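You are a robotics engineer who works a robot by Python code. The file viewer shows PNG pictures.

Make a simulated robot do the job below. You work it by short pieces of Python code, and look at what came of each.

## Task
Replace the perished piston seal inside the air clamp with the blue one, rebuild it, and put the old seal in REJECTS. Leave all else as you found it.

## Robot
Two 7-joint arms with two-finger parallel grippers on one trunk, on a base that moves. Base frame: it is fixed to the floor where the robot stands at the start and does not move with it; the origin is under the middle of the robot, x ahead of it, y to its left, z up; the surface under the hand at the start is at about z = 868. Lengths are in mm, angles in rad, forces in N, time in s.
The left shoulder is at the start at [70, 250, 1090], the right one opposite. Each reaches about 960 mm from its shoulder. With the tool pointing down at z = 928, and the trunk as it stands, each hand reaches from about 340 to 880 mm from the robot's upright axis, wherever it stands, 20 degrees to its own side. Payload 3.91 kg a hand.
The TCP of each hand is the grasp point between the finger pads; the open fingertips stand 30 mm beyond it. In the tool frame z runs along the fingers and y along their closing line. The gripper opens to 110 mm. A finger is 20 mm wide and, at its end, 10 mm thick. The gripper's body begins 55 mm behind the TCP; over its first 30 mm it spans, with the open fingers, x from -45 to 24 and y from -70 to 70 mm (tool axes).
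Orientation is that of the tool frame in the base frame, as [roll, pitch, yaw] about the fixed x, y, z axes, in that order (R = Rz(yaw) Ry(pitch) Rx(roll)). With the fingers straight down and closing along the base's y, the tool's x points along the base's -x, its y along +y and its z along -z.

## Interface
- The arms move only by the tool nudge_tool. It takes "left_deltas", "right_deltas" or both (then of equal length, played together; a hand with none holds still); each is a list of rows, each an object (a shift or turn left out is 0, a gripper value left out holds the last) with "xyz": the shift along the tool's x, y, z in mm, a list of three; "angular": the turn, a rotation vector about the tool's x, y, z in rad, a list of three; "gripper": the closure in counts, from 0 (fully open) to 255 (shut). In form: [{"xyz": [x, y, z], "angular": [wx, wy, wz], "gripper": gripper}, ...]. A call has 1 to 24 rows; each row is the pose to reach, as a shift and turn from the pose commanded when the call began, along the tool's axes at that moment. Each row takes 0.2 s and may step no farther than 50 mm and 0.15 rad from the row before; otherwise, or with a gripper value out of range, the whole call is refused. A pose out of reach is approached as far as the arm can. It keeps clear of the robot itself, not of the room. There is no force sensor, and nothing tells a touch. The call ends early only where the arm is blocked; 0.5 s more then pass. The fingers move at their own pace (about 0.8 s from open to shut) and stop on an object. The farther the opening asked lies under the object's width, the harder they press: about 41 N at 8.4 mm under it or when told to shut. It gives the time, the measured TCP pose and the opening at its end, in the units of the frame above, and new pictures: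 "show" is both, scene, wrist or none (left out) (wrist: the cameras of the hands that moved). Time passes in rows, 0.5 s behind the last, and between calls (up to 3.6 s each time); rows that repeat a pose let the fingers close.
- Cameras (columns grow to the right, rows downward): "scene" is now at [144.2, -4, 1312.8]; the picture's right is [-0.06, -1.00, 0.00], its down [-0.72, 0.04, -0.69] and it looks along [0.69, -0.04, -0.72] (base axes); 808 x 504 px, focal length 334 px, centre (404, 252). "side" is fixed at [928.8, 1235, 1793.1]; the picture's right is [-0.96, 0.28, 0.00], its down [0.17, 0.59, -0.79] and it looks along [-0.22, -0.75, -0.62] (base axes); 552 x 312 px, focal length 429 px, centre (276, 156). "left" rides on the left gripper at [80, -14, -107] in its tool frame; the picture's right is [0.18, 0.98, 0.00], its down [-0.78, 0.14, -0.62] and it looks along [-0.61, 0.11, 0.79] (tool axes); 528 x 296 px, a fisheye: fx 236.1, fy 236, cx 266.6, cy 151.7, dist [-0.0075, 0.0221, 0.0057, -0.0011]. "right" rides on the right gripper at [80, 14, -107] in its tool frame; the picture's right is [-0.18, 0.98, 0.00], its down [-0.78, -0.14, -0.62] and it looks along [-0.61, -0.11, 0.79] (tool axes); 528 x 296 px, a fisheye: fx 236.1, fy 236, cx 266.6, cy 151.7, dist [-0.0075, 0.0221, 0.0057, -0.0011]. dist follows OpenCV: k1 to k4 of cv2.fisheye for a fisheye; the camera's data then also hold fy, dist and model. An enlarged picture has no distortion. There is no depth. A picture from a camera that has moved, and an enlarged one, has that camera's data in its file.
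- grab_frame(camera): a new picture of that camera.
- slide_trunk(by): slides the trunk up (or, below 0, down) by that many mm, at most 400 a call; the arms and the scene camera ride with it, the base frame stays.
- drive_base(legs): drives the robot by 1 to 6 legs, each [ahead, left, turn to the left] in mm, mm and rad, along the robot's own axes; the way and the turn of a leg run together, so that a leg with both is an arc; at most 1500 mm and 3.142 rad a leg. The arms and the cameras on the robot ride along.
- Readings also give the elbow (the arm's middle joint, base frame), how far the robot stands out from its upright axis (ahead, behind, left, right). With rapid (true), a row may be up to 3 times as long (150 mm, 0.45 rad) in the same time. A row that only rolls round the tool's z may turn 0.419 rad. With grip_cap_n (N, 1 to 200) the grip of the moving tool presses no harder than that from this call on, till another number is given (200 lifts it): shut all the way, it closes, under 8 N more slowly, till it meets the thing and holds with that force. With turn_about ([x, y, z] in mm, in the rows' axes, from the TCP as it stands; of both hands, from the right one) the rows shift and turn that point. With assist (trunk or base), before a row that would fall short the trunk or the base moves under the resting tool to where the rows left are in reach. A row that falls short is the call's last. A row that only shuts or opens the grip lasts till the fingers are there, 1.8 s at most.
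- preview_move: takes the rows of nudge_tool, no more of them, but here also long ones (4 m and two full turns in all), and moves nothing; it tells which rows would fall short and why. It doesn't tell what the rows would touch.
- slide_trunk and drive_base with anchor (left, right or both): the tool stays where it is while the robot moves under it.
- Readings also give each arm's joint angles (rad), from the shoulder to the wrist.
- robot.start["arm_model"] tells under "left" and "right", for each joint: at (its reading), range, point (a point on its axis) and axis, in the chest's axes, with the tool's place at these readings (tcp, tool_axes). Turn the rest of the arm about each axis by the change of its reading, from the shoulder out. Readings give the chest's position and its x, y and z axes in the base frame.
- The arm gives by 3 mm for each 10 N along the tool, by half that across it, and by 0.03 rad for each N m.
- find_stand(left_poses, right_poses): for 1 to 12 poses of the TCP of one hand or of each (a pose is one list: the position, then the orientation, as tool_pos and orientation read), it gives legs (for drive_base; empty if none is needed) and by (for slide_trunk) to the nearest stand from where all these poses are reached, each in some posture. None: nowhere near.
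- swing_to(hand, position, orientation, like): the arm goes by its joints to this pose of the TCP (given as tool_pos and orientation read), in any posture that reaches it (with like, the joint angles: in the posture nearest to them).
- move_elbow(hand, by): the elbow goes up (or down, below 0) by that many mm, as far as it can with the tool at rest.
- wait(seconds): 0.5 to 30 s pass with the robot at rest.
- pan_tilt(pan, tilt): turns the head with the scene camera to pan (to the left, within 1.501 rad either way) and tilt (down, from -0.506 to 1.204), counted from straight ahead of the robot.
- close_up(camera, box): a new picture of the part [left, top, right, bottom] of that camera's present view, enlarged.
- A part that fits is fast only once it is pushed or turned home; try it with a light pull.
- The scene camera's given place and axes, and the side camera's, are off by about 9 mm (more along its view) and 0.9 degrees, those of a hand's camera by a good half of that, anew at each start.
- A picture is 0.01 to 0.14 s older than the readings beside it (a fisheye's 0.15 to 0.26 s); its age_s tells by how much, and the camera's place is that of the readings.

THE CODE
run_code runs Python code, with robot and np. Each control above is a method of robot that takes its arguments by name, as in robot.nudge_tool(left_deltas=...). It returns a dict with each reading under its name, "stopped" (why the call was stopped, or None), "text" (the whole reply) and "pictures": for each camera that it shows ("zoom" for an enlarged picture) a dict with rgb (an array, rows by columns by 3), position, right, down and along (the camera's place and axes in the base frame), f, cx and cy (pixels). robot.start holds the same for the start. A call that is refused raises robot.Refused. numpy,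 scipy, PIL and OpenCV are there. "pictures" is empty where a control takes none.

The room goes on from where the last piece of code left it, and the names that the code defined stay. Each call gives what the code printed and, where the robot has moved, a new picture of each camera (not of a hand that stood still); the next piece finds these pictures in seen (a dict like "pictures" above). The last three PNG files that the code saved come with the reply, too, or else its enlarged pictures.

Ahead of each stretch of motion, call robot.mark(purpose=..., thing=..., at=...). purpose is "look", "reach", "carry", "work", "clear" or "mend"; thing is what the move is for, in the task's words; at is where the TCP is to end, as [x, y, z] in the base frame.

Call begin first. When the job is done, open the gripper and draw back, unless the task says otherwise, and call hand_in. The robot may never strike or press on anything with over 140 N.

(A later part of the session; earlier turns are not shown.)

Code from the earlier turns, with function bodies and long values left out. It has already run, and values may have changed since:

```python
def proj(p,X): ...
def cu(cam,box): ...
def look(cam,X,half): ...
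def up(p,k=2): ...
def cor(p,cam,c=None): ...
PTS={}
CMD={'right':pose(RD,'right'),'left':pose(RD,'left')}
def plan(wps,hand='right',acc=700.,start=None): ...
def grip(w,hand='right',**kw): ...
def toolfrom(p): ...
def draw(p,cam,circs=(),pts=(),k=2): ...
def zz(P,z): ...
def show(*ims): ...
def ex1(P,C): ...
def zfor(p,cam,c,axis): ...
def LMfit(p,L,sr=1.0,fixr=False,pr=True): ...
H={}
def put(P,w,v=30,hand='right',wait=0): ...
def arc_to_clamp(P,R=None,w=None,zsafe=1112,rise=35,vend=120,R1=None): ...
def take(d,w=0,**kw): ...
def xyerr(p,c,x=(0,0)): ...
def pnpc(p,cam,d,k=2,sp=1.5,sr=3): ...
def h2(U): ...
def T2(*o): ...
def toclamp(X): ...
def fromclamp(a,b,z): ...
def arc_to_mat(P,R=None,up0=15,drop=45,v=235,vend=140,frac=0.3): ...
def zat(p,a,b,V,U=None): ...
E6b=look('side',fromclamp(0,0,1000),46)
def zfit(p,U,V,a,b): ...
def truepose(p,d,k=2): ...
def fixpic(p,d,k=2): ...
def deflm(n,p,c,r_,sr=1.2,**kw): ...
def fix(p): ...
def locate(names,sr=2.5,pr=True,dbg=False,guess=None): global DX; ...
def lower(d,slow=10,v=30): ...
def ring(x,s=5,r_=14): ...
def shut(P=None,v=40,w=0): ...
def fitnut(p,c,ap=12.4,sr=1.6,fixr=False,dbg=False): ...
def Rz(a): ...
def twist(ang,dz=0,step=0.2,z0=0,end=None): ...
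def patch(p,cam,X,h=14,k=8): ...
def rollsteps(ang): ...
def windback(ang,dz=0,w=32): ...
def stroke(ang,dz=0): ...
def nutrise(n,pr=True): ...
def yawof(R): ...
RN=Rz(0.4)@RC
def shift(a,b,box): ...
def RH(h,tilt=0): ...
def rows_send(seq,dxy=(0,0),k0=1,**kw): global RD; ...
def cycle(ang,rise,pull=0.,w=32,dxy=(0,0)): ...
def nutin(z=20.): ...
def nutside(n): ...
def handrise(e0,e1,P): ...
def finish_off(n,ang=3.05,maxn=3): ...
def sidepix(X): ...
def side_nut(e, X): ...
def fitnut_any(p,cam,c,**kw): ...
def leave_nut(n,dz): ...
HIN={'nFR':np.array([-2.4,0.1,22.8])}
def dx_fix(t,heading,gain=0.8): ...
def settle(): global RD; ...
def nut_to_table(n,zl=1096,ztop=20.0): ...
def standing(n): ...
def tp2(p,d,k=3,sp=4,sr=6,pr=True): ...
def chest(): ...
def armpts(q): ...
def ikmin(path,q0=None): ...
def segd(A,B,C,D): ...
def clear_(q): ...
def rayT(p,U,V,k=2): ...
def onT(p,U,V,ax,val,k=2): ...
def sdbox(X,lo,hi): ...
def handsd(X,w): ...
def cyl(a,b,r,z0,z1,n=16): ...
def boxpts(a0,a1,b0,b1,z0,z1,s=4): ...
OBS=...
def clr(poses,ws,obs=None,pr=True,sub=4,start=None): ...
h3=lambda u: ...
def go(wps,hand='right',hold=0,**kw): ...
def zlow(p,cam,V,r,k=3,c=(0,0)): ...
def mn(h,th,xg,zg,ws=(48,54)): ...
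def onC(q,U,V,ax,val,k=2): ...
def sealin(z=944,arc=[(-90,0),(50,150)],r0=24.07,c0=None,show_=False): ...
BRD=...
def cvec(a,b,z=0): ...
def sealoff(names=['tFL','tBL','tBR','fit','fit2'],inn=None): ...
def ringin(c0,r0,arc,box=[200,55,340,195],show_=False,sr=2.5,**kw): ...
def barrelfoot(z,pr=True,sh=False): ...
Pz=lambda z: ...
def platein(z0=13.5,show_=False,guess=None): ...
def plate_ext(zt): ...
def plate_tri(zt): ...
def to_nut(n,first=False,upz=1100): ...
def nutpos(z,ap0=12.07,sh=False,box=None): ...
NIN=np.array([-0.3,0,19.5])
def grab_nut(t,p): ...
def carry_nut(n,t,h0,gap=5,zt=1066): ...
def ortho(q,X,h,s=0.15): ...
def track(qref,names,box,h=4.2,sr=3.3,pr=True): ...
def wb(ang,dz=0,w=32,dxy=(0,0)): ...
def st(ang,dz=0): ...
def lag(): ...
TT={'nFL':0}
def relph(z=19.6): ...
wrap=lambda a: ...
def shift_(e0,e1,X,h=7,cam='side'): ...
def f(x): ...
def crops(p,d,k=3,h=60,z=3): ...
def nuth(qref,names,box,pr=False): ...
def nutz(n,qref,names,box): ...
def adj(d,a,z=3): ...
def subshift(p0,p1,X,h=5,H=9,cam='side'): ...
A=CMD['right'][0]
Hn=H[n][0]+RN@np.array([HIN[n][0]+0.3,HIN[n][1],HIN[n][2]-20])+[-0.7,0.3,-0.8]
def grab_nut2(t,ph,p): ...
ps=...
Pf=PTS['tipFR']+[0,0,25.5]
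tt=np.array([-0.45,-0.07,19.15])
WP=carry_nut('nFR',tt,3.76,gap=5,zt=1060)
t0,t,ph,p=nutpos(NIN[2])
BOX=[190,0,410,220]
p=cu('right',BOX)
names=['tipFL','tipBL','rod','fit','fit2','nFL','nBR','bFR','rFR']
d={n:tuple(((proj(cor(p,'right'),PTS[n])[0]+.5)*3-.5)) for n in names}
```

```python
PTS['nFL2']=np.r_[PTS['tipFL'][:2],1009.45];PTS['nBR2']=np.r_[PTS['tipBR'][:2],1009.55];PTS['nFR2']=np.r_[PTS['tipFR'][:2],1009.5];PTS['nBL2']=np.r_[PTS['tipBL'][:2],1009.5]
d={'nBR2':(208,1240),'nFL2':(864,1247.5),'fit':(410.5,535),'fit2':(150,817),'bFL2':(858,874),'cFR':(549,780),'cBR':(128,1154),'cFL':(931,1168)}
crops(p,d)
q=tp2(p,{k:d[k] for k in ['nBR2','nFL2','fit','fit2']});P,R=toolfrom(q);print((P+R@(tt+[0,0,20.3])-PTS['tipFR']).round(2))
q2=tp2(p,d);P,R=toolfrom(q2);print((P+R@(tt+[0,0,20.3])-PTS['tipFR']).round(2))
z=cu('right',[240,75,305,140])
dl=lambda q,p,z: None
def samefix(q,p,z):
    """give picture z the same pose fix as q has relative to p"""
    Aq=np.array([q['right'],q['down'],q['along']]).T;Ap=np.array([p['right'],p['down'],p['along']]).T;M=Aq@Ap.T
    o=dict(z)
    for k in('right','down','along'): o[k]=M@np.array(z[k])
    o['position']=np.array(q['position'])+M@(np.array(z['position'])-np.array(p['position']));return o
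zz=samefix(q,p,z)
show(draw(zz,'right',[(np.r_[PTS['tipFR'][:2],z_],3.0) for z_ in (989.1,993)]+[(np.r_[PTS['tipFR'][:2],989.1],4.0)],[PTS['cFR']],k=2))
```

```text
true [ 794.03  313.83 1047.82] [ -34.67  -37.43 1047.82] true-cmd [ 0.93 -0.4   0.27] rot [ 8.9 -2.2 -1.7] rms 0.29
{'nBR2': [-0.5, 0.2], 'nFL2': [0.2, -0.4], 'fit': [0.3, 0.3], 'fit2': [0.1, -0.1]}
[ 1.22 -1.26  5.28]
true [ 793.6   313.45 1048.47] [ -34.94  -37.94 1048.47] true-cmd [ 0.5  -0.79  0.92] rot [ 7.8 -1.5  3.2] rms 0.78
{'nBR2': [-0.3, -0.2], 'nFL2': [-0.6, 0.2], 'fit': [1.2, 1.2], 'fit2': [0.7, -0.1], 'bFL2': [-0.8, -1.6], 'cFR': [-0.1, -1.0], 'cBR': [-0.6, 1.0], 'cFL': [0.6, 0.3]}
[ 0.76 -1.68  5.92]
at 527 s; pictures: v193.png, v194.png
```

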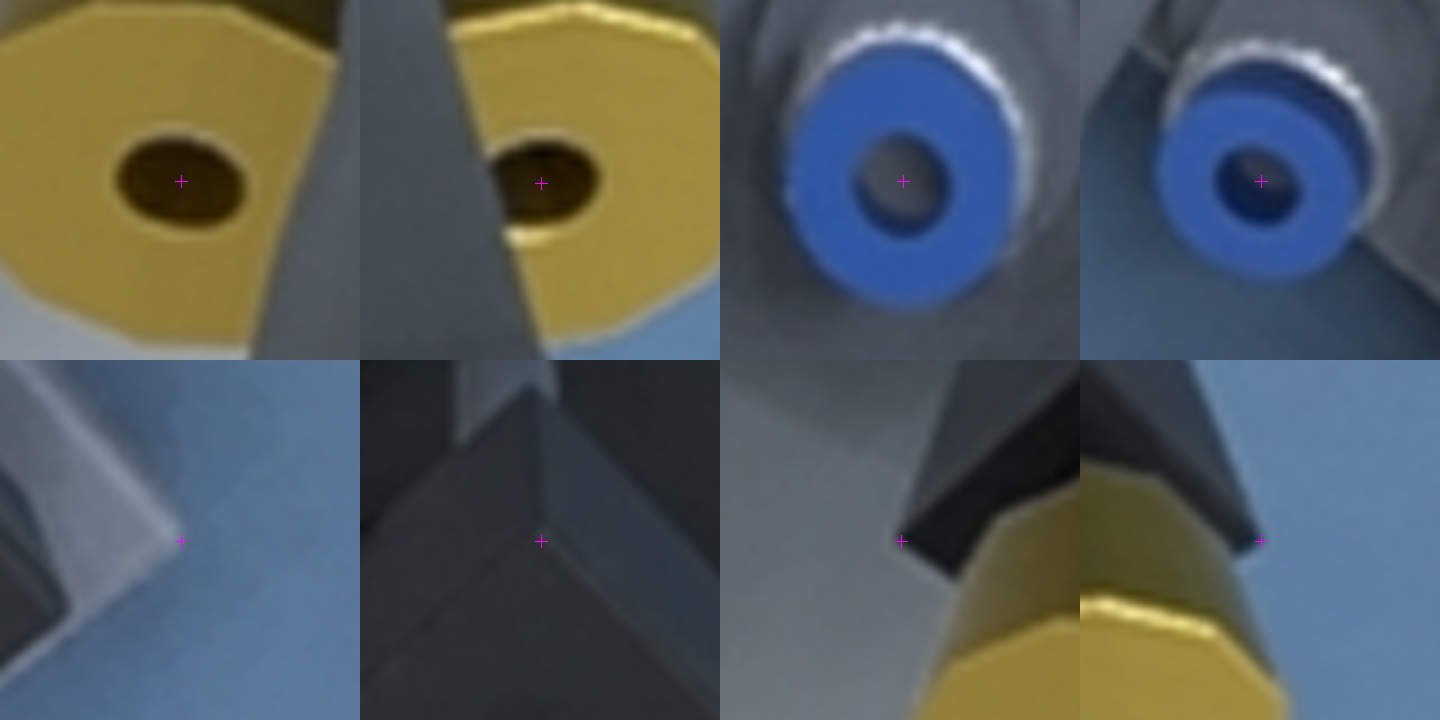

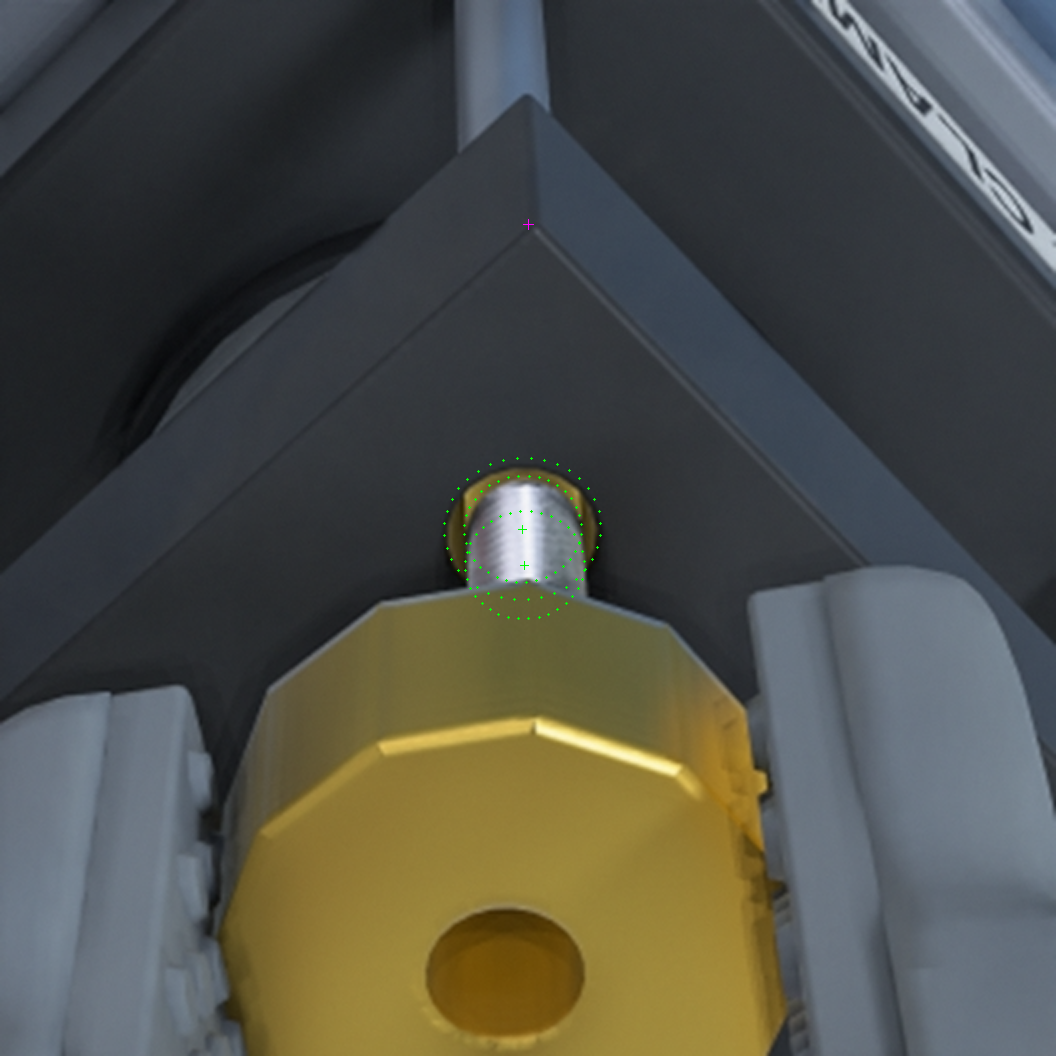

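```python
qFR=q
go([dict(P=CMD['right'][0]+[-1.05,1.3,-2.5],v=30)]);settle()
NF=['nBR2','nFL2','fit','fit2','cFR','bFL2']
p=cu('right',BOX)
d={n:tuple(((proj(cor(p,'right'),PTS[n])[0]+.5)*3-.5)) for n in ['nBR2','nFL2','fit','fit2']};print({n:np.round(v,1).tolist() for n,v in d.items()})
q,P,R=track(qFR,NF,BOX);print((P+R@(tt+[0,0,20.3])-PTS['tipFR']).round(2))
d={n:tuple(((proj(cor(q,'right'),PTS[n])[0]+.5)*3-.5)) for n in ['nBR2','nFL2','fit','fit2']};crops(q,d)
zz=samefix(q,p,cu('right',[240,75,305,140]))
show(draw(zz,'right',[(np.r_[PTS['tipFR'][:2],z_],3.0) for z_ in (989.1,993)]+[(np.r_[PTS['tipFR'][:2],989.1],4.0)],[PTS['cFR']],k=2))
```

```text
t 527.9 rows 2 meas [ 793.   317.1 1044.7] m-c [ 1.   1.6 -0.4] rot mrad [ 5.  0. -4.] w 23.2 q [ 1.53  0.43 -1.95  1.49 -1.58  1.17 -2.81] 
{'nBR2': [195.2, 1261.8], 'nFL2': [857.6, 1269.7], 'fit': [405.6, 553.7], 'fit2': [144.6, 832.9]}
   true [ 793.51  315.09 1045.13] true-cmd [ 1.46 -0.44  0.08] rot [ 7.1 -0.1 -2.6] {'nBR2': 1.0, 'nFL2': 0.89, 'fit': 0.98, 'fit2': 0.98, 'cFR': 0.94, 'bFL2': 0.98}
[ 0.62 -0.07  2.58]
at 528 s; pictures: scene, side, v195.png, v196.png
```

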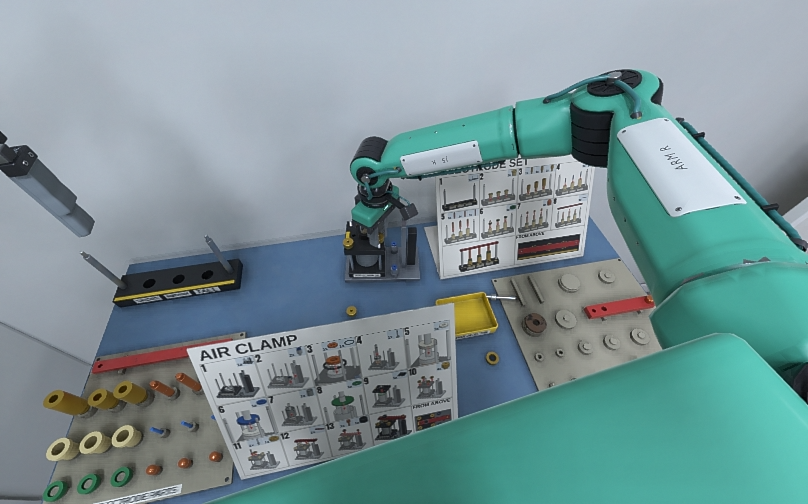

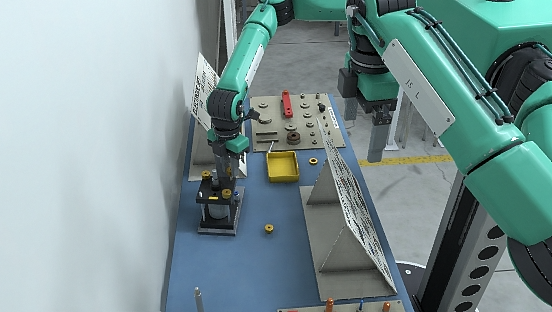

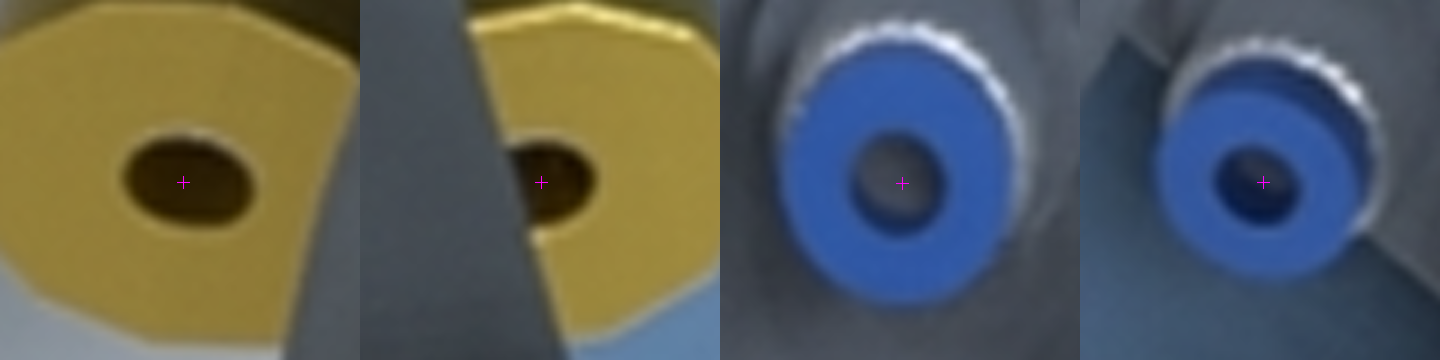

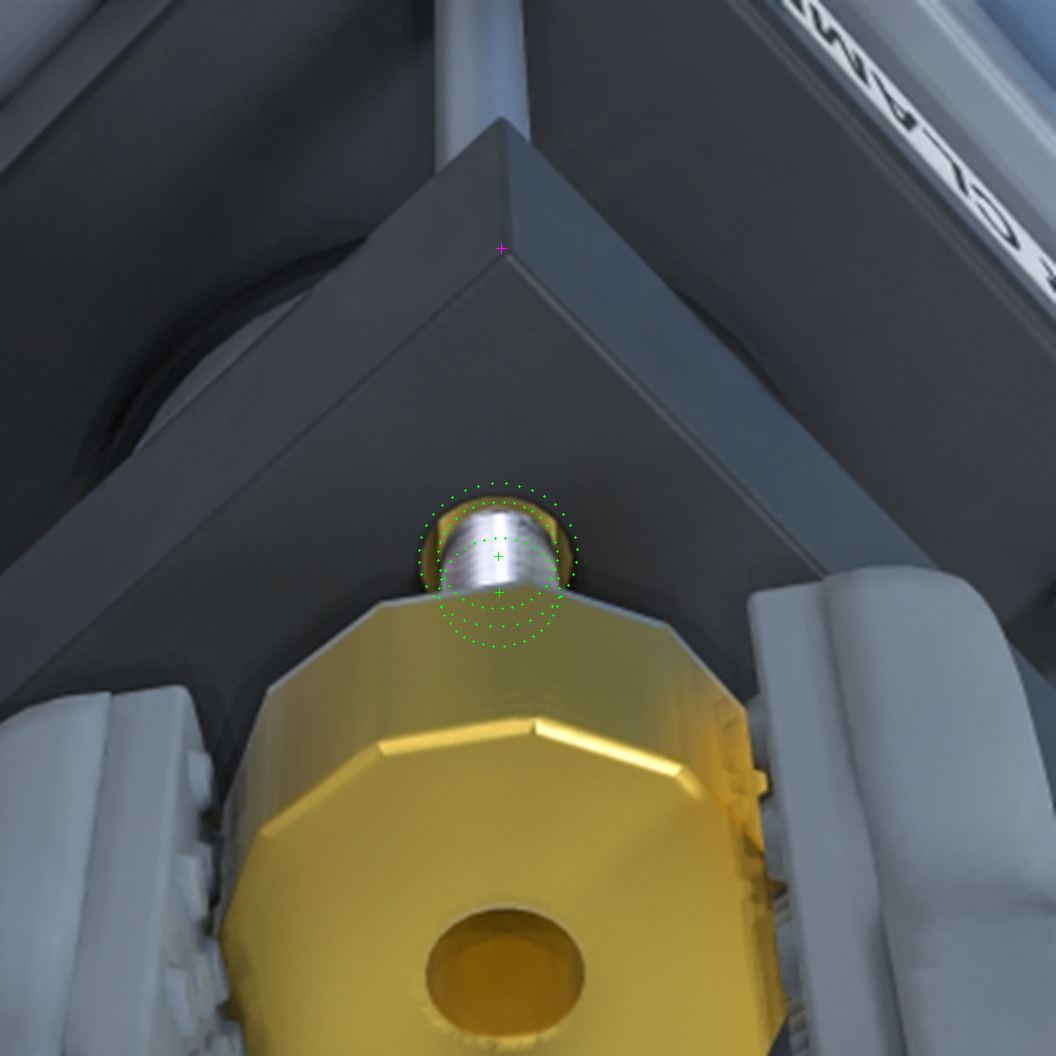

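```python
go([dict(P=CMD['right'][0]+[-0.4,0.15,-2.0],v=20,b=1),dict(P=CMD['right'][0]+[-0.4,0.15,-14.1],v=25)]);settle()
q,P,R=track(qFR,NF,BOX)
t0,t1,ph,p=nutpos(NIN[2]);print('nut top',(P+R@tt).round(2));qFR2=q
rs,mx,e=nutrise('nFR');show(up(e,1))
```

```text
t 529.4 rows 4 meas [ 793.9  316.5 1031.2] m-c [2.3 0.8 0.2] rot mrad [ 3. -4. -3.] w 23.2 q [ 1.51  0.43 -1.96  1.48 -1.6   1.15 -2.8 ] 
   true [ 794.22  315.98 1031.51] true-cmd [2.57 0.29 0.56] rot [ 7.  -3.5 -2.2] {'nBR2': 0.99, 'fit': 0.98, 'fit2': 0.97, 'cFR': 0.82, 'bFL2': 0.99}
   nut in tool [-0.69 -0.1  19.5 ] by size [ 0.01 -0.   18.45] ap 12.17 phase 20.4 rel tool 15.0 q 0.72
nut top [ 794.69  316.32 1012.37]
   rise 4.07 dx -0.75 ncc 0.7 thread says 4.91
at 530 s; pictures: scene, right, side, v197.png
```

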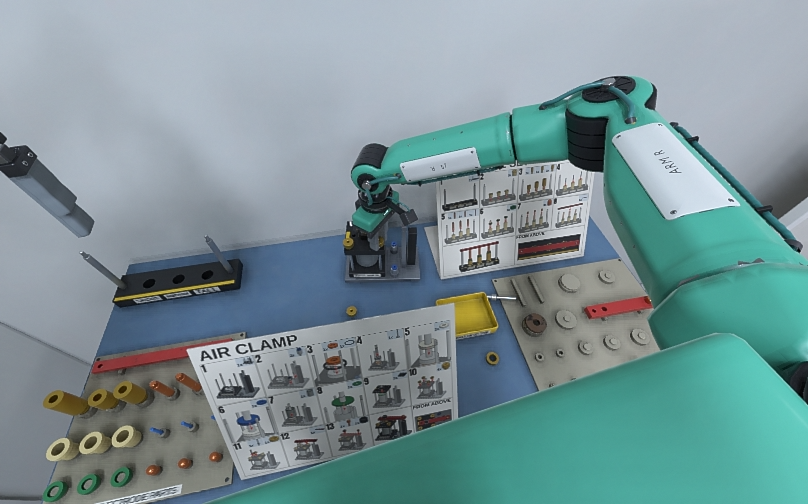

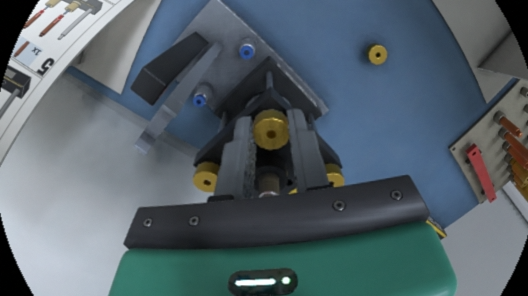

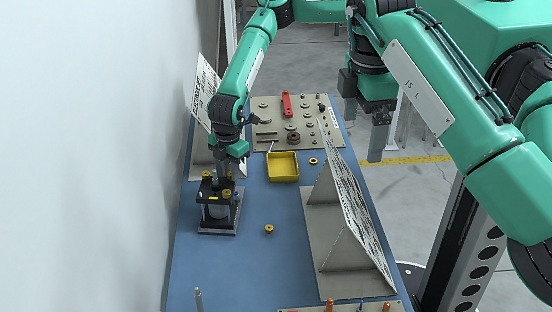

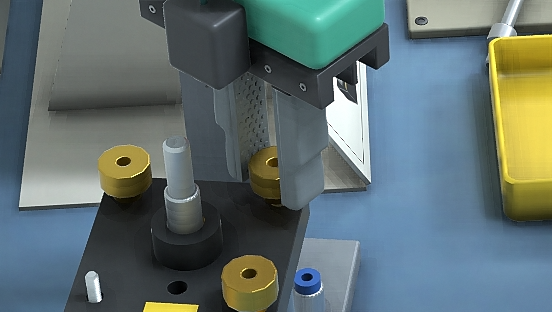

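```python
robot.mark(purpose='work',thing='nut',at=[float(x) for x in CMD['right'][0]-[0,0,3]])
print(relph())
st(5.6,-0.9);TT['nFR']=5.6;print(lag())
wb(5.6,0.7);settle();print(relph(),nutrise('nFR')[:2]);t0,t1,ph,p=nutpos(NIN[2])
print('expected phase',(20.4-np.degrees(TT['nFR']))%30)
```

```text
(np.float64(15.09122972875324), np.float64(20.453831739705947))
t 533.3 rows 15 m-c [ 2.1  1.8 -0.5] rot [ 1.  3. -0.] w 23.2 j7 2.793 
-3.686568485092522e-13
t 538.1 rows 17 m-c [ 0.7 -0.7 -0.5] rot [1. 1. 0.] w 23.8 j7 -2.812 
   rise 3.15 dx -0.625 ncc 0.79 thread says 4.91
(np.float64(23.980700841214244), np.float64(29.533800989977646)) (3.1480343980343983, 0.7940477132797241)
   nut in tool [-1.87 -0.06 19.5 ] by size [-1.36  0.02 18.73] ap 12.14 phase 29.5 rel tool 24.0 q 0.83
expected phase 29.543634726739015
at 539 s; pictures: scene, side, 1178_zoom.png, 1180_zoom.png, 1181_zoom.png
```

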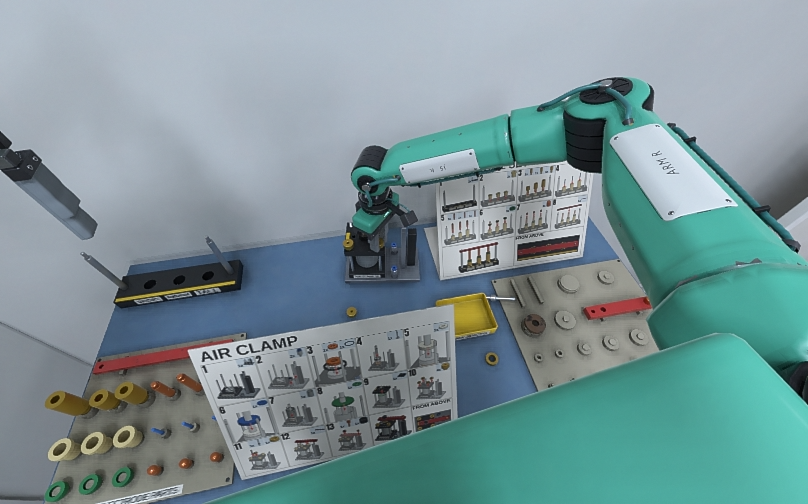

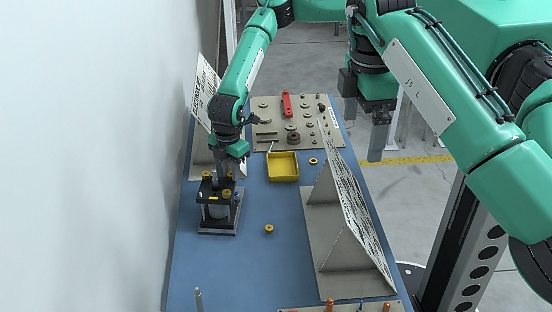

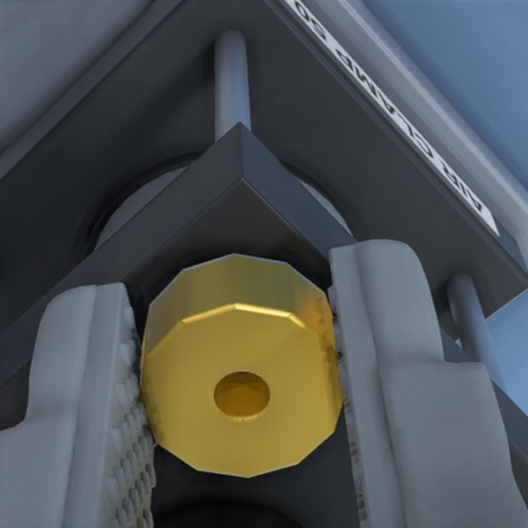

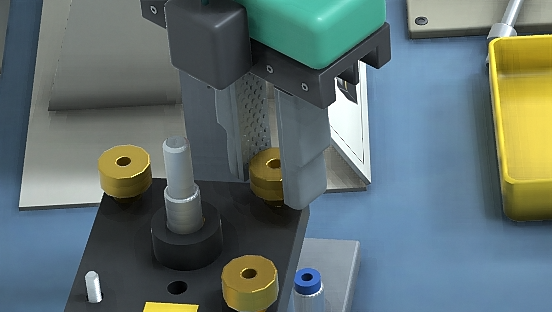

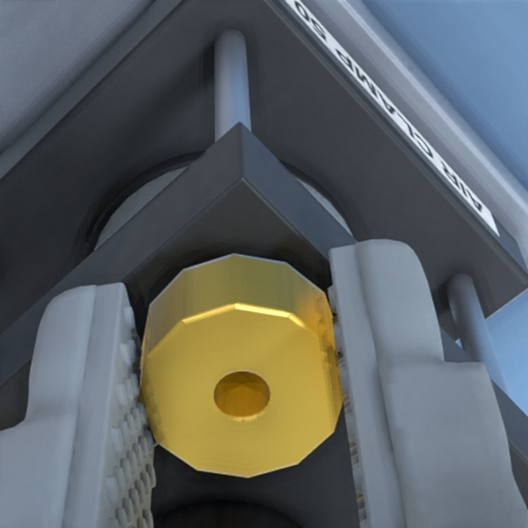

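```python
xh=CMD['right'][1][:2,0].copy()
for i in range(3):
    st(5.6,-0.89);TT['nFR']+=5.6;l=lag();print('  lag',round(l,1),'TT',round(TT['nFR'],2))
    if abs(l)>18: break
    wb(5.6,0.3 if i==0 else 0,dxy=tuple(-1.1*xh) if i==0 else (0,0))
settle();print(relph(),nutrise('nFR')[:2]);t0,t1,ph,p=nutpos(NIN[2])
print('expected phase',(20.4-np.degrees(TT['nFR']))%30)
```

```text
t 542.0 rows 15 m-c [ 1.9  0.1 -1. ] rot [-1. -3. -5.] w 23.8 j7 2.798 
  lag -5.0 TT 11.2
t 546.4 rows 17 m-c [1.1 0.9 0.6] rot [-3. -1.  4.] w 23.8 j7 -2.812 
t 549.8 rows 15 m-c [ 0.8  0.6 -0.5] rot [-3. -2.  1.] w 23.8 j7 2.791 
  lag 1.0 TT 16.8
t 554.1 rows 17 m-c [ 1.1  0.9 -0.7] rot [-2. -2.  3.] w 23.7 j7 -2.812 
t 557.5 rows 15 m-c [ 1.3  1.8 -1. ] rot [-0. -1.  2.] w 23.7 j7 2.789 
  lag 2.0 TT 22.4
t 561.9 rows 17 m-c [-0.8  0.7  0. ] rot [-3.  2. -1.] w 23.5 j7 -2.808 
   rise 0.46 dx -0.125 ncc 0.75 thread says 4.91
(np.float64(20.464908897190746), np.float64(25.929813999749967)) (0.4606879606879607, 0.7497106194496155)
   nut in tool [-0.86 -0.06 19.5 ] by size [-0.71 -0.04 19.27] ap 12.09 phase 25.9 rel tool 20.4 q 0.76
expected phase 26.97453890695624
at 562 s; pictures: scene, side, 1190_zoom.png, 1192_zoom.png, 1193_zoom.png
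```

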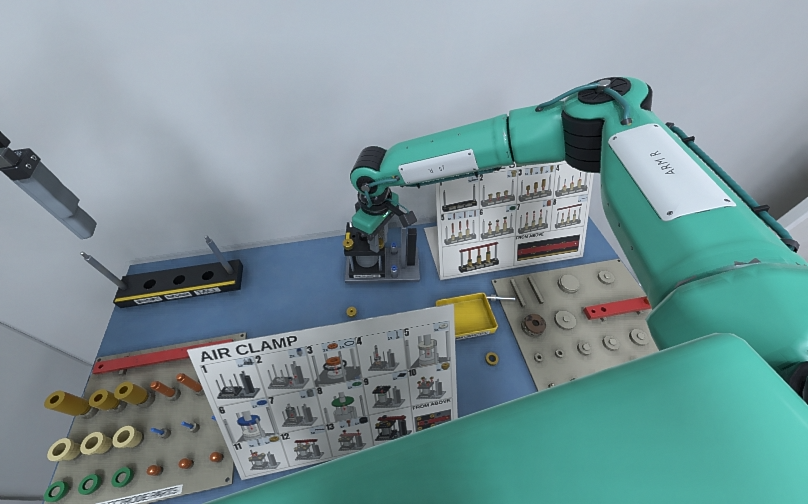

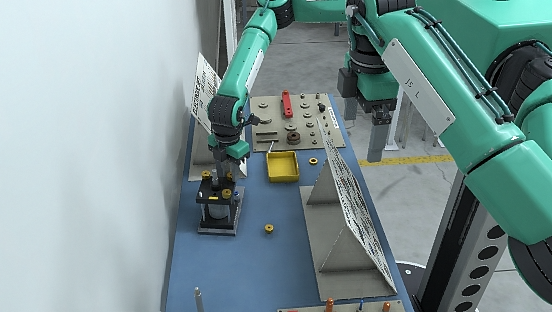

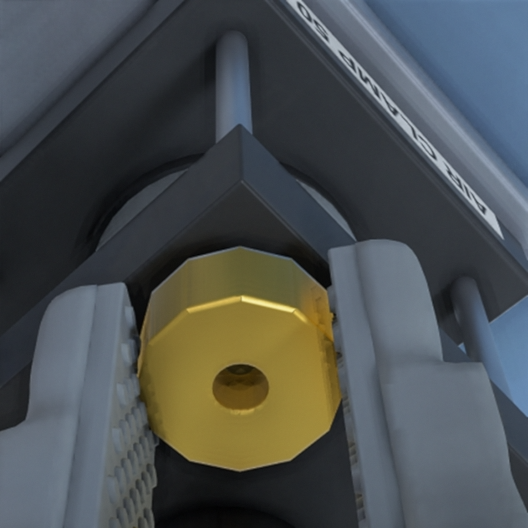

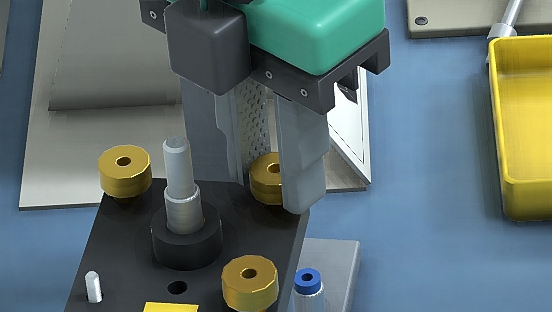

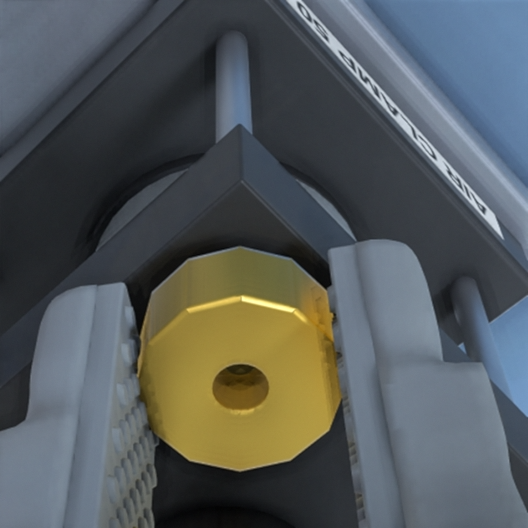

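```python
a0=relph();st(2.6,-0.4);TT['nFR']+=2.6;l1=lag();settle();a1=relph();print(l1,lag(),a0,a1)
e=look('side',fromclamp(0,0,1000),46)
for n,h in (('nFR',9),('nFL',9),('nBR',9),('cFL',6),('cBL',6),('cbFL',6),('cbBL',6)):
    print(n,subshift(E6b,e,PTS[n],h=h,H=h+4))
show(up(e,2))
```

```text
t 564.4 rows 8 m-c [ 0.1  1.1 -0.5] rot [ 2. -1. -1.] w 23.5 j7 -0.209 
-1.0005922909863487 -0.9984068016980635 (np.float64(20.35121225075751), np.float64(25.816117353316738)) (np.float64(20.068102440693355), np.float64(26.54496476574774))
nFR (np.float32(0.06), np.float64(0.15), 0.94)
nFL (np.float32(0.08), np.float64(-0.0), 0.95)
nBR (np.float32(-0.05), np.float64(0.17), 0.97)
cFL (np.float32(-0.58), np.float64(0.51), 0.98)
cBL (np.float32(-0.17), np.float64(0.86), 0.94)
cbFL (np.float32(-0.74), np.float64(0.31), 0.93)
cbBL (np.float32(-0.18), np.float64(1.02), 0.99)
at 565 s; pictures: scene, right, side, v198.png
```

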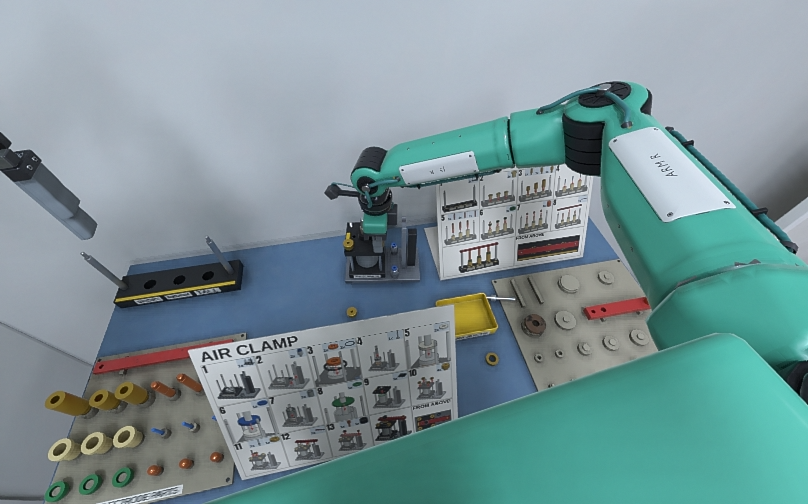

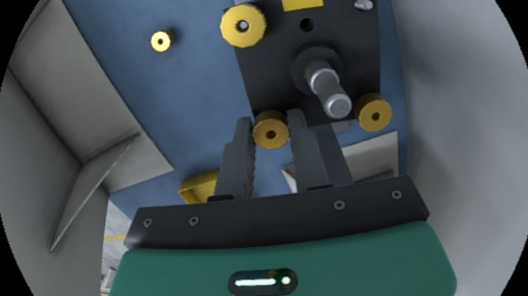

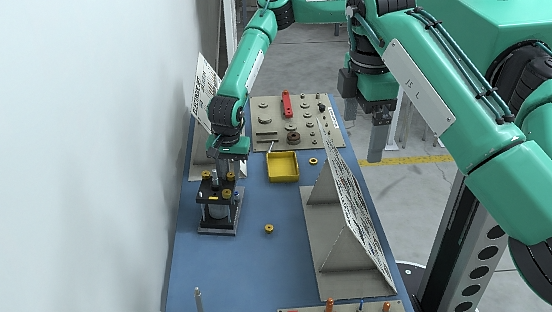

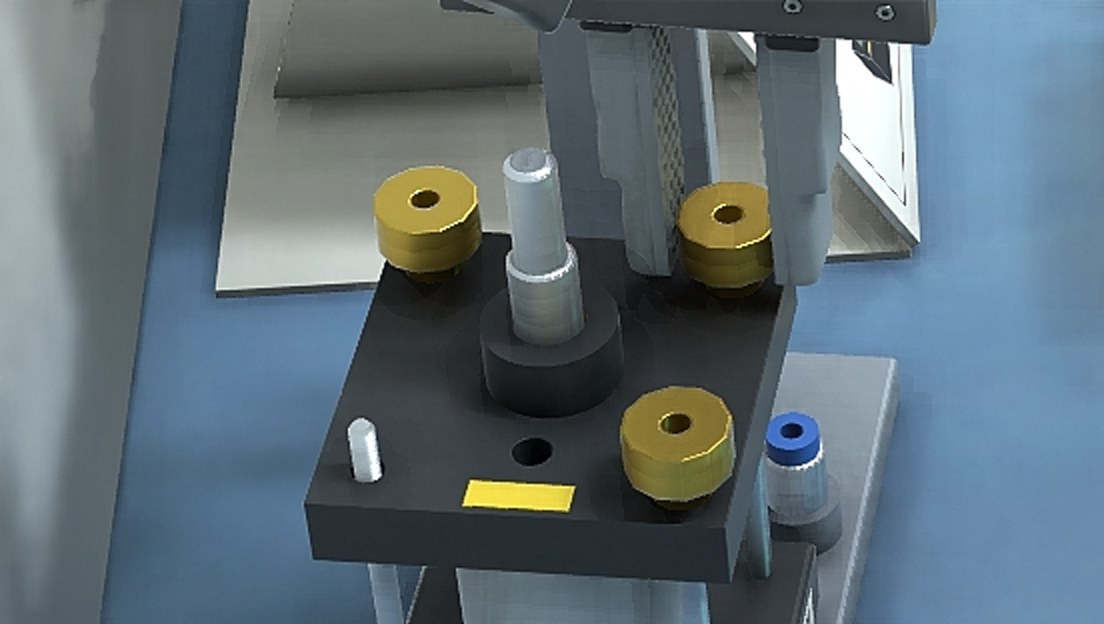

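```python
def tighten(n,steps):
    for s in steps:
        a0=relph();stroke(-s);l1=lag();settle();a1=relph();sl=(a1[0]-a0[0]+3)%30-3
        TT[n]+=s-np.radians(sl)
        e=look('side',fromclamp(0,0,1000),46)
        print('   lag',round(l1),round(lag()),'slip deg',round(sl,1),'rise',subshift(E6b,e,PTS[n],h=9,H=13),'TT',round(TT[n],2))
        if sl>5: break
    return e
e=tighten('nFR',[0.8,0.4])
for n,h in (('nFR',9),('nFL',9),('nBR',9),('cFL',6),('cBL',6),('cbFL',6),('cbBL',6)):
    print(n,subshift(E6b,e,PTS[n],h=h,H=h+4))
show(up(e,2))
```

```text
t 565.8 rows 3 m-c [ 0.3  0.8 -0.5] rot [ 5. -5. 11.] w 23.5 j7 0.578 
   lag 11 9 slip deg 0.5 rise (4.0, np.float64(1.57), 0.05) TT 25.79
t 567.1 rows 2 m-c [-0.4  0.8 -0.6] rot [-2.  6.  3.] w 23.7 j7 0.983 
   lag 3 2 slip deg 18.3 rise (np.float32(-1.14), np.float64(2.46), -0.08) TT 25.87
nFR (np.float32(-1.14), np.float64(2.46), -0.08)
nFL (np.float32(0.15), np.float64(-0.02), 0.98)
nBR (np.float32(-0.04), np.float64(0.16), 0.97)
cFL (np.float32(-0.43), np.float64(0.53), 0.97)
cBL (np.float32(-0.14), np.float64(0.89), 0.92)
cbFL (np.float32(-0.63), np.float64(0.46), 0.93)
cbBL (np.float32(-0.14), np.float64(1.07), 0.99)
at 568 s; pictures: scene, right, side, v199.png
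```

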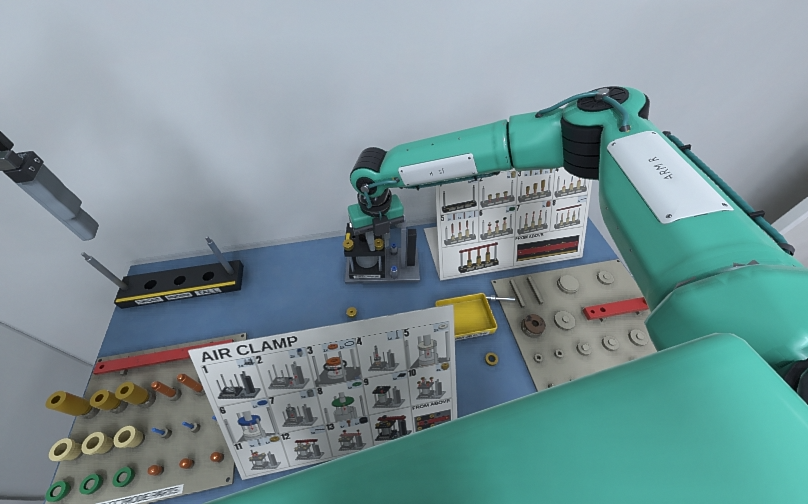

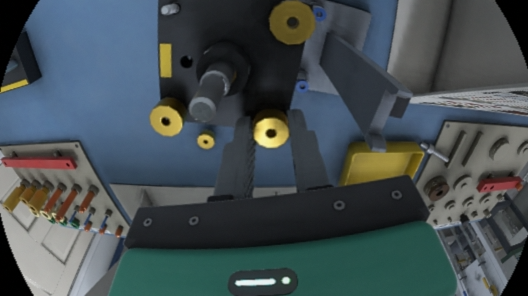

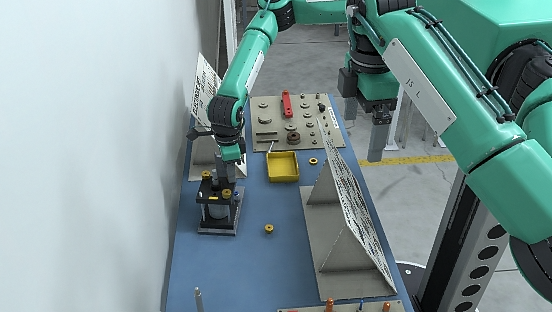

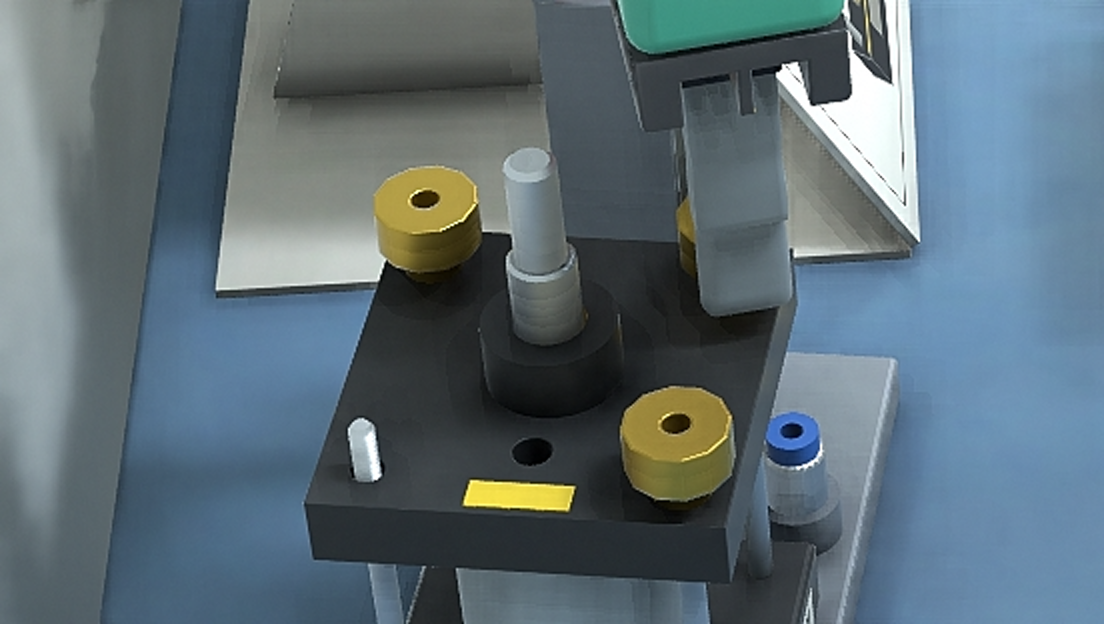

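```python
A=CMD['right'][0]
n='nBL';Hn=H[n][0]+RN@np.array([HIN[n][0]+0.3,HIN[n][1],HIN[n][2]-20])+[-0.7,0.5,-0.8];E=Hn+[0,0,17];print(Hn)
pp=look('right',PTS['s_nBL'],30);c,ap,ph,qq=fitnut(pp,PTS['s_nBL'],sr=4.0);print(c,ap,np.degrees(ph),qq)
hb=yawof(RN);dy=(ph-hb)%(np.pi/6)-np.radians(15);Rn=Rz(dy)@RN if qq>0.7 else RN
WP=[dict(P=np.r_[A[:2],1056],b=12,v=200),dict(P=np.r_[E[:2],1050],R=Rn,b=45,w=36),dict(P=E,v=210)]
ps,gs=plan(WP);print(len(ps));o=clr(ps,36,{**OBS,**BRD},start=CMD['right'])
print([toclamp(P).round(0).tolist() for P,R in ps])
```

```text
[713.95 423.11 898.1 ]
[711.68 422.04 878.33] 12.113941561203909 21.046835816636133 0.9375
17
{'rod': (27.0, 'fing', 0), 'fork': (24.8, 'fing', 0), 'tFL': (38.3, 'tip', 0), 'tBL': (80.2, 'tip', 0), 'tFR': (14.4, 'tip', 0), 'tBR': (55.5, 'tip', 0), 'plate': (12.5, 'tip', 0), 'elb': (114.6, 'body', 0), 'airb': (78.0, 'body', 13), 'wall': (73.6, 'cam', 0), 'airs': (74.2, 'body', 16)}
[[-37.0, -36.0, 1042.0], [-43.0, -32.0, 1056.0], [-52.0, -26.0, 1055.0], [-62.0, -20.0, 1055.0], [-71.0, -14.0, 1054.0], [-80.0, -8.0, 1054.0], [-89.0, -2.0, 1053.0], [-98.0, 3.0, 1053.0], [-107.0, 9.0, 1052.0], [-116.0, 15.0, 1052.0], [-125.0, 21.0, 1051.0], [-135.0, 27.0, 1051.0], [-144.0, 33.0, 1048.0], [-149.0, 36.0, 1010.0], [-149.0, 36.0, 968.0], [-149.0, 36.0, 929.0], [-149.0, 36.0, 915.0]]
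at 568 s; pictures: 1216_zoom.png
```

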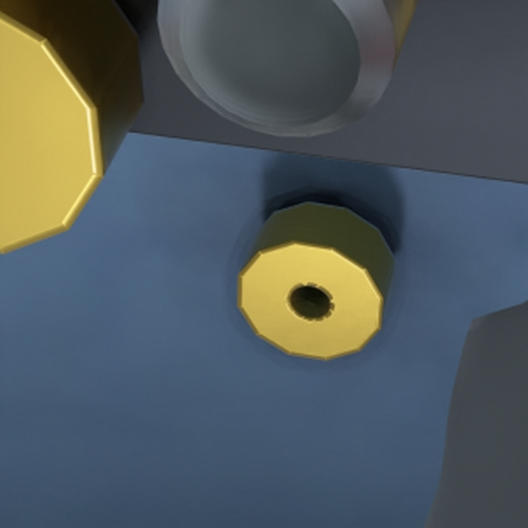

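```python
robot.mark(purpose='clear',thing='nut',at=[float(x) for x in np.r_[A[:2],1056]])
grip(36)
robot.mark(purpose='reach',thing='nut',at=[float(x) for x in Hn])
go(WP);settle()
t0,t,ph,p=nutpos(NIN[2]+17,sh=True)
e=look('side',fromclamp(0,0,1000),46)
for n,h in (('nFR',9),('nFL',9),('nBR',9)):
    print(n,subshift(E6b,e,PTS[n],h=h,H=h+4))
```

```text
t 568.2 rows 1 meas [ 793.1  319.  1027.8] m-c [ 0.6  2.7 -0.2] rot mrad [-5. -1. -2.] w 35.6 q [ 1.48  0.42 -1.93  1.46 -1.62  1.17  0.99] 
t 572.2 rows 17 meas [712.9 424.4 913.8] m-c [-1.   1.3 -1.3] rot mrad [-2. -2.  6.] w 35.6 q [ 1.33  0.21 -2.06  1.46 -1.79  1.02 -0.42] 
   nut in tool [-2.96  0.52 36.5 ] by size [-2.15  0.63 35.17] ap 12.18 phase 21.0 rel tool 14.8 q 1.0
nFR (np.float32(0.03), np.float64(0.03), 0.99)
nFL (np.float32(0.04), np.float64(0.0), 0.98)
nBR (np.float32(0.09), np.float64(0.14), 0.97)
at 573 s; pictures: scene, right, side, v200.png
```

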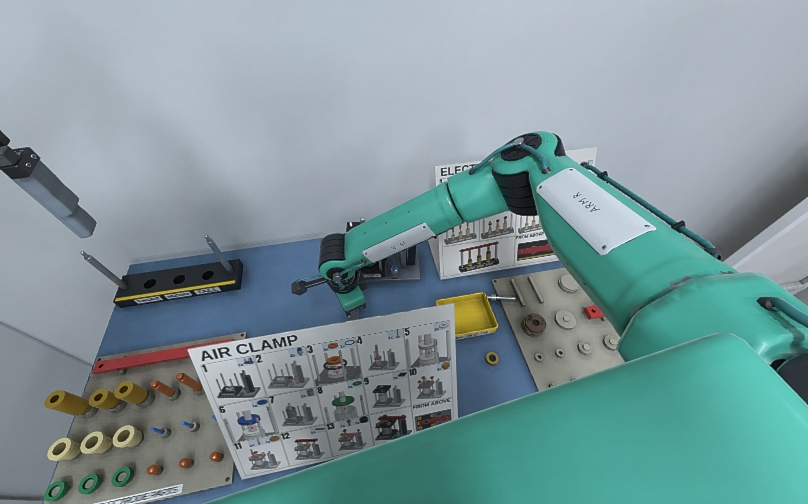

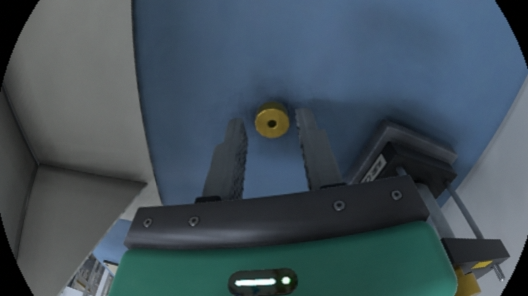

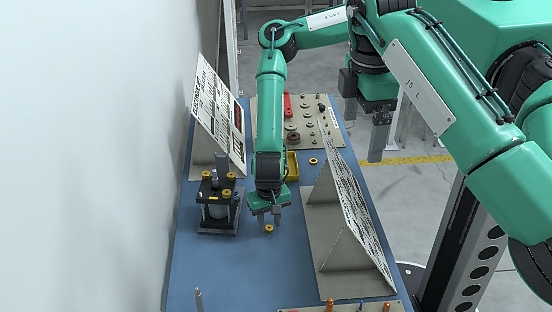

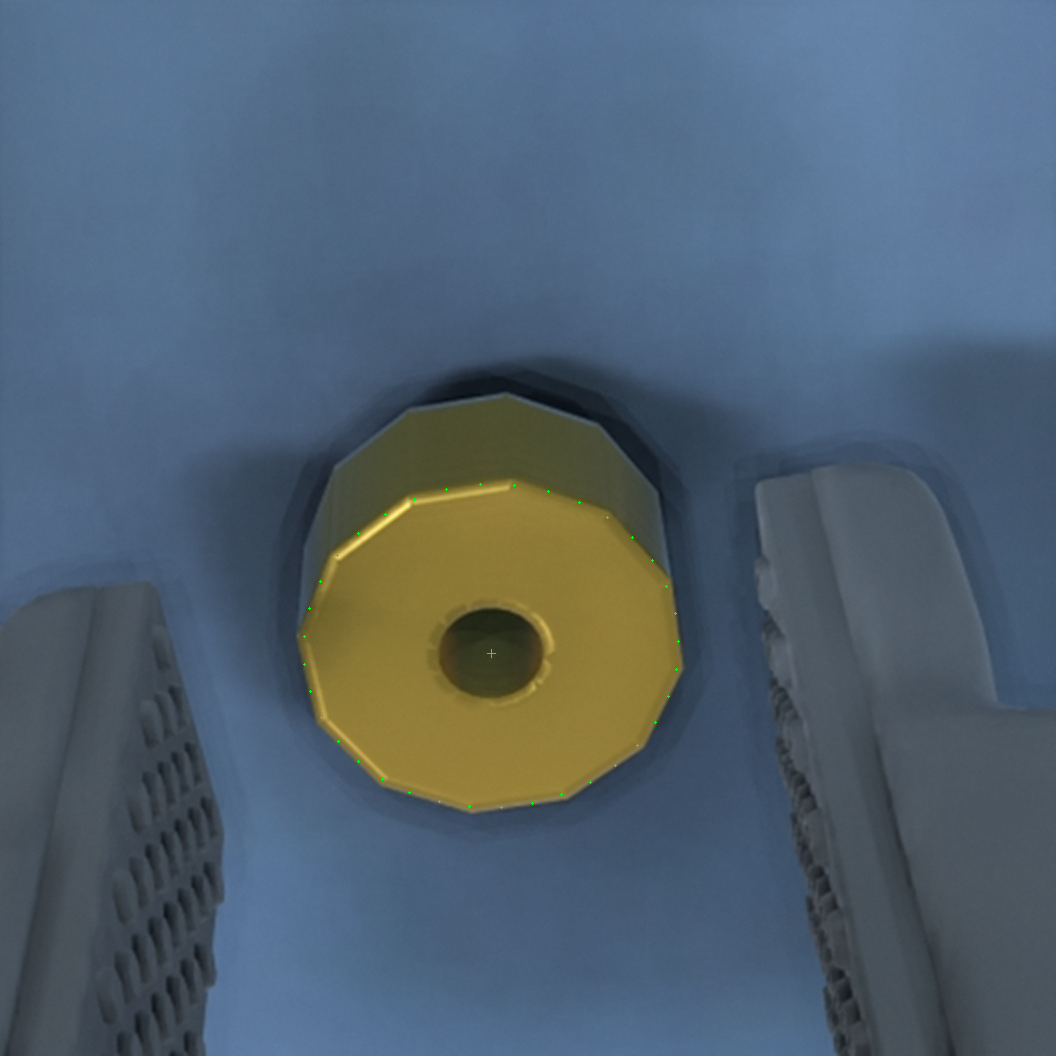

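```python
P,R=toolfrom(p);tadj=t+R.T@np.array([-0.6,0.6,-0.9])
t,p=grab_nut(tadj,p)
tt=t+[-0.15,0,0.25]
for h0 in (3.55,3.65):
    WP=carry_nut('nBL',tt,h0,gap=5,zt=1066)
    WP[2]['P']=fromclamp(-60,52,1066);WP[3]['P']=fromclamp(22,50,1064);WP[3]['b']=14
    WP.insert(4,dict(P=np.r_[WP[-1]['P'][:2],1056],R=WP[-1]['R'],b=5,v=140))
    ps,gs=plan(WP);print(h0,len(ps),np.round(ikmin(ps)[-1],2))
o=clr(ps,24,{**OBS,**BRD},start=CMD['right'])
for P,R in ps: print(toclamp(P+R@t).round(0),end=' ')
Pf=PTS['tipBL']+[0,0,25.5];print()
for h in (3.65,0.6,0.7,0.8,0.9): print(h,end=' ');clr([(Pf,RH(h))],33,{**OBS,**BRD})
```

```text
t 573.6 rows 2 meas [715.1 422.6 899.2] m-c [0.9 0.7 0.7] rot mrad [-2. -2.  4.] w 35.6 q [ 1.31  0.2  -2.06  1.43 -1.8   1.   -0.43] 
   nut in tool [-0.42  0.33 19.5 ] by size [-0.57  0.31 19.72] ap 12.05 phase 21.0 rel tool 14.7 q 1.0
   rest [ 0.34 -0.23 -0.22]
t 574.6 rows 1 meas [714.6 423.1 898.7] m-c [0.4 1.2 0.2] rot mrad [-4. -1.  4.] w 23.3 q [ 1.3   0.2  -2.06  1.43 -1.8   1.01 -0.43] 
   nut in tool [-0.56 -0.09 19.5 ] by size [-0.78 -0.12 19.83] ap 12.04 phase 21.1 rel tool 14.8 q 0.85
3.55 16 [ 1.47  0.19 -1.88  1.02 -1.48  1.24 -2.83]
3.65 17 [ 1.47  0.19 -1.89  1.02 -1.48  1.24 -2.93]
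{'rod': (15.9, 'fing', 13), 'fork': (104.4, 'fing', 16), 'tFL': (32.1, 'tip', 9), 'tBL': (17.6, 'tip', 16), 'tFR': (67.9, 'tip', 11), 'tBR': (48.8, 'tip', 16), 'plate': (29.2, 'tip', 16), 'elb': (164.3, 'body', 16), 'airb': (63.0, 'cam', 4), 'wall': (48.9, 'body', 16), 'airs': (65.1, 'cam', 4)}
[-148.   34.  890.] [-148.   34.  909.] [-148.   34.  936.] [-147.   34.  963.] [-147.   34.  990.] [-138.   36. 1011.] [-117.   40. 1023.] [ -92.   45. 1033.] [ -69.   50. 1042.] [ -51.   52. 1046.] [ -37.   51. 1046.] [ -23.   51. 1045.] [  -9.   51. 1045.] [   5.   51. 1045.] [  18.   51. 1044.] [  32.   39. 1038.] [  36.   35. 1028.] 
3.65 {'rod': (33.0, 'fing', 0), 'fork': (96.6, 'wrist', 0), 'tFL': (42.5, 'tip', 0), 'tBL': (13.5, 'tip', 0), 'tFR': (88.3, 'tip', 0), 'tBR': (45.7, 'tip', 0), 'plate': (9.6, 'tip', 0), 'elb': (165.5, 'body', 0), 'airb': (222.5, 'cam', 0), 'wall': (48.0, 'body', 0), 'airs': (228.3, 'cam', 0)}
0.6 {'rod': (31.3, 'fing', 0), 'fork': (96.6, 'wrist', 0), 'tFL': (41.4, 'tip', 0), 'tBL': (13.5, 'tip', 0), 'tFR': (86.7, 'tip', 0), 'tBR': (47.7, 'tip', 0), 'plate': (9.6, 'tip', 0), 'elb': (168.0, 'body', 0), 'airb': (263.7, 'body', 0), 'wall': (8.8, 'cam', 0), 'airs': (252.3, 'wrist', 0)}
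0.7 {'rod': (29.5, 'fing', 0), 'fork': (96.6, 'wrist', 0), 'tFL': (40.5, 'fing', 0), 'tBL': (13.5, 'tip', 0), 'tFR': (84.3, 'tip', 0), 'tBR': (50.1, 'tip', 0), 'plate': (9.6, 'tip', 0), 'elb': (171.7, 'body', 0), 'airb': (261.8, 'body', 0), 'wall': (14.0, 'cam', 0), 'airs': (252.3, 'wrist', 0)}
0.8 {'rod': (27.8, 'fing', 0), 'fork': (96.6, 'wrist', 0), 'tFL': (39.8, 'fing', 0), 'tBL': (13.5, 'tip', 0), 'tFR': (81.7, 'tip', 0), 'tBR': (52.7, 'tip', 0), 'plate': (9.6, 'tip', 0), 'elb': (174.2, 'box', 0), 'airb': (260.5, 'body', 0), 'wall': (20.4, 'cam', 0), 'airs': (252.3, 'wrist', 0)}
0.9 {'rod': (25.7, 'fing', 0), 'fork': (96.6, 'wrist', 0), 'tFL': (39.7, 'fing', 0), 'tBL': (13.5, 'tip', 0), 'tFR': (79.3, 'tip', 0), 'tBR': (55.2, 'tip', 0), 'plate': (9.6, 'tip', 0), 'elb': (173.6, 'box', 0), 'airb': (259.8, 'body', 0), 'wall': (27.4, 'cam', 0), 'airs': (252.3, 'wrist', 0)}
at 575 s; pictures: scene, right, side, 1228_zoom.png, 1230_zoom.png
```

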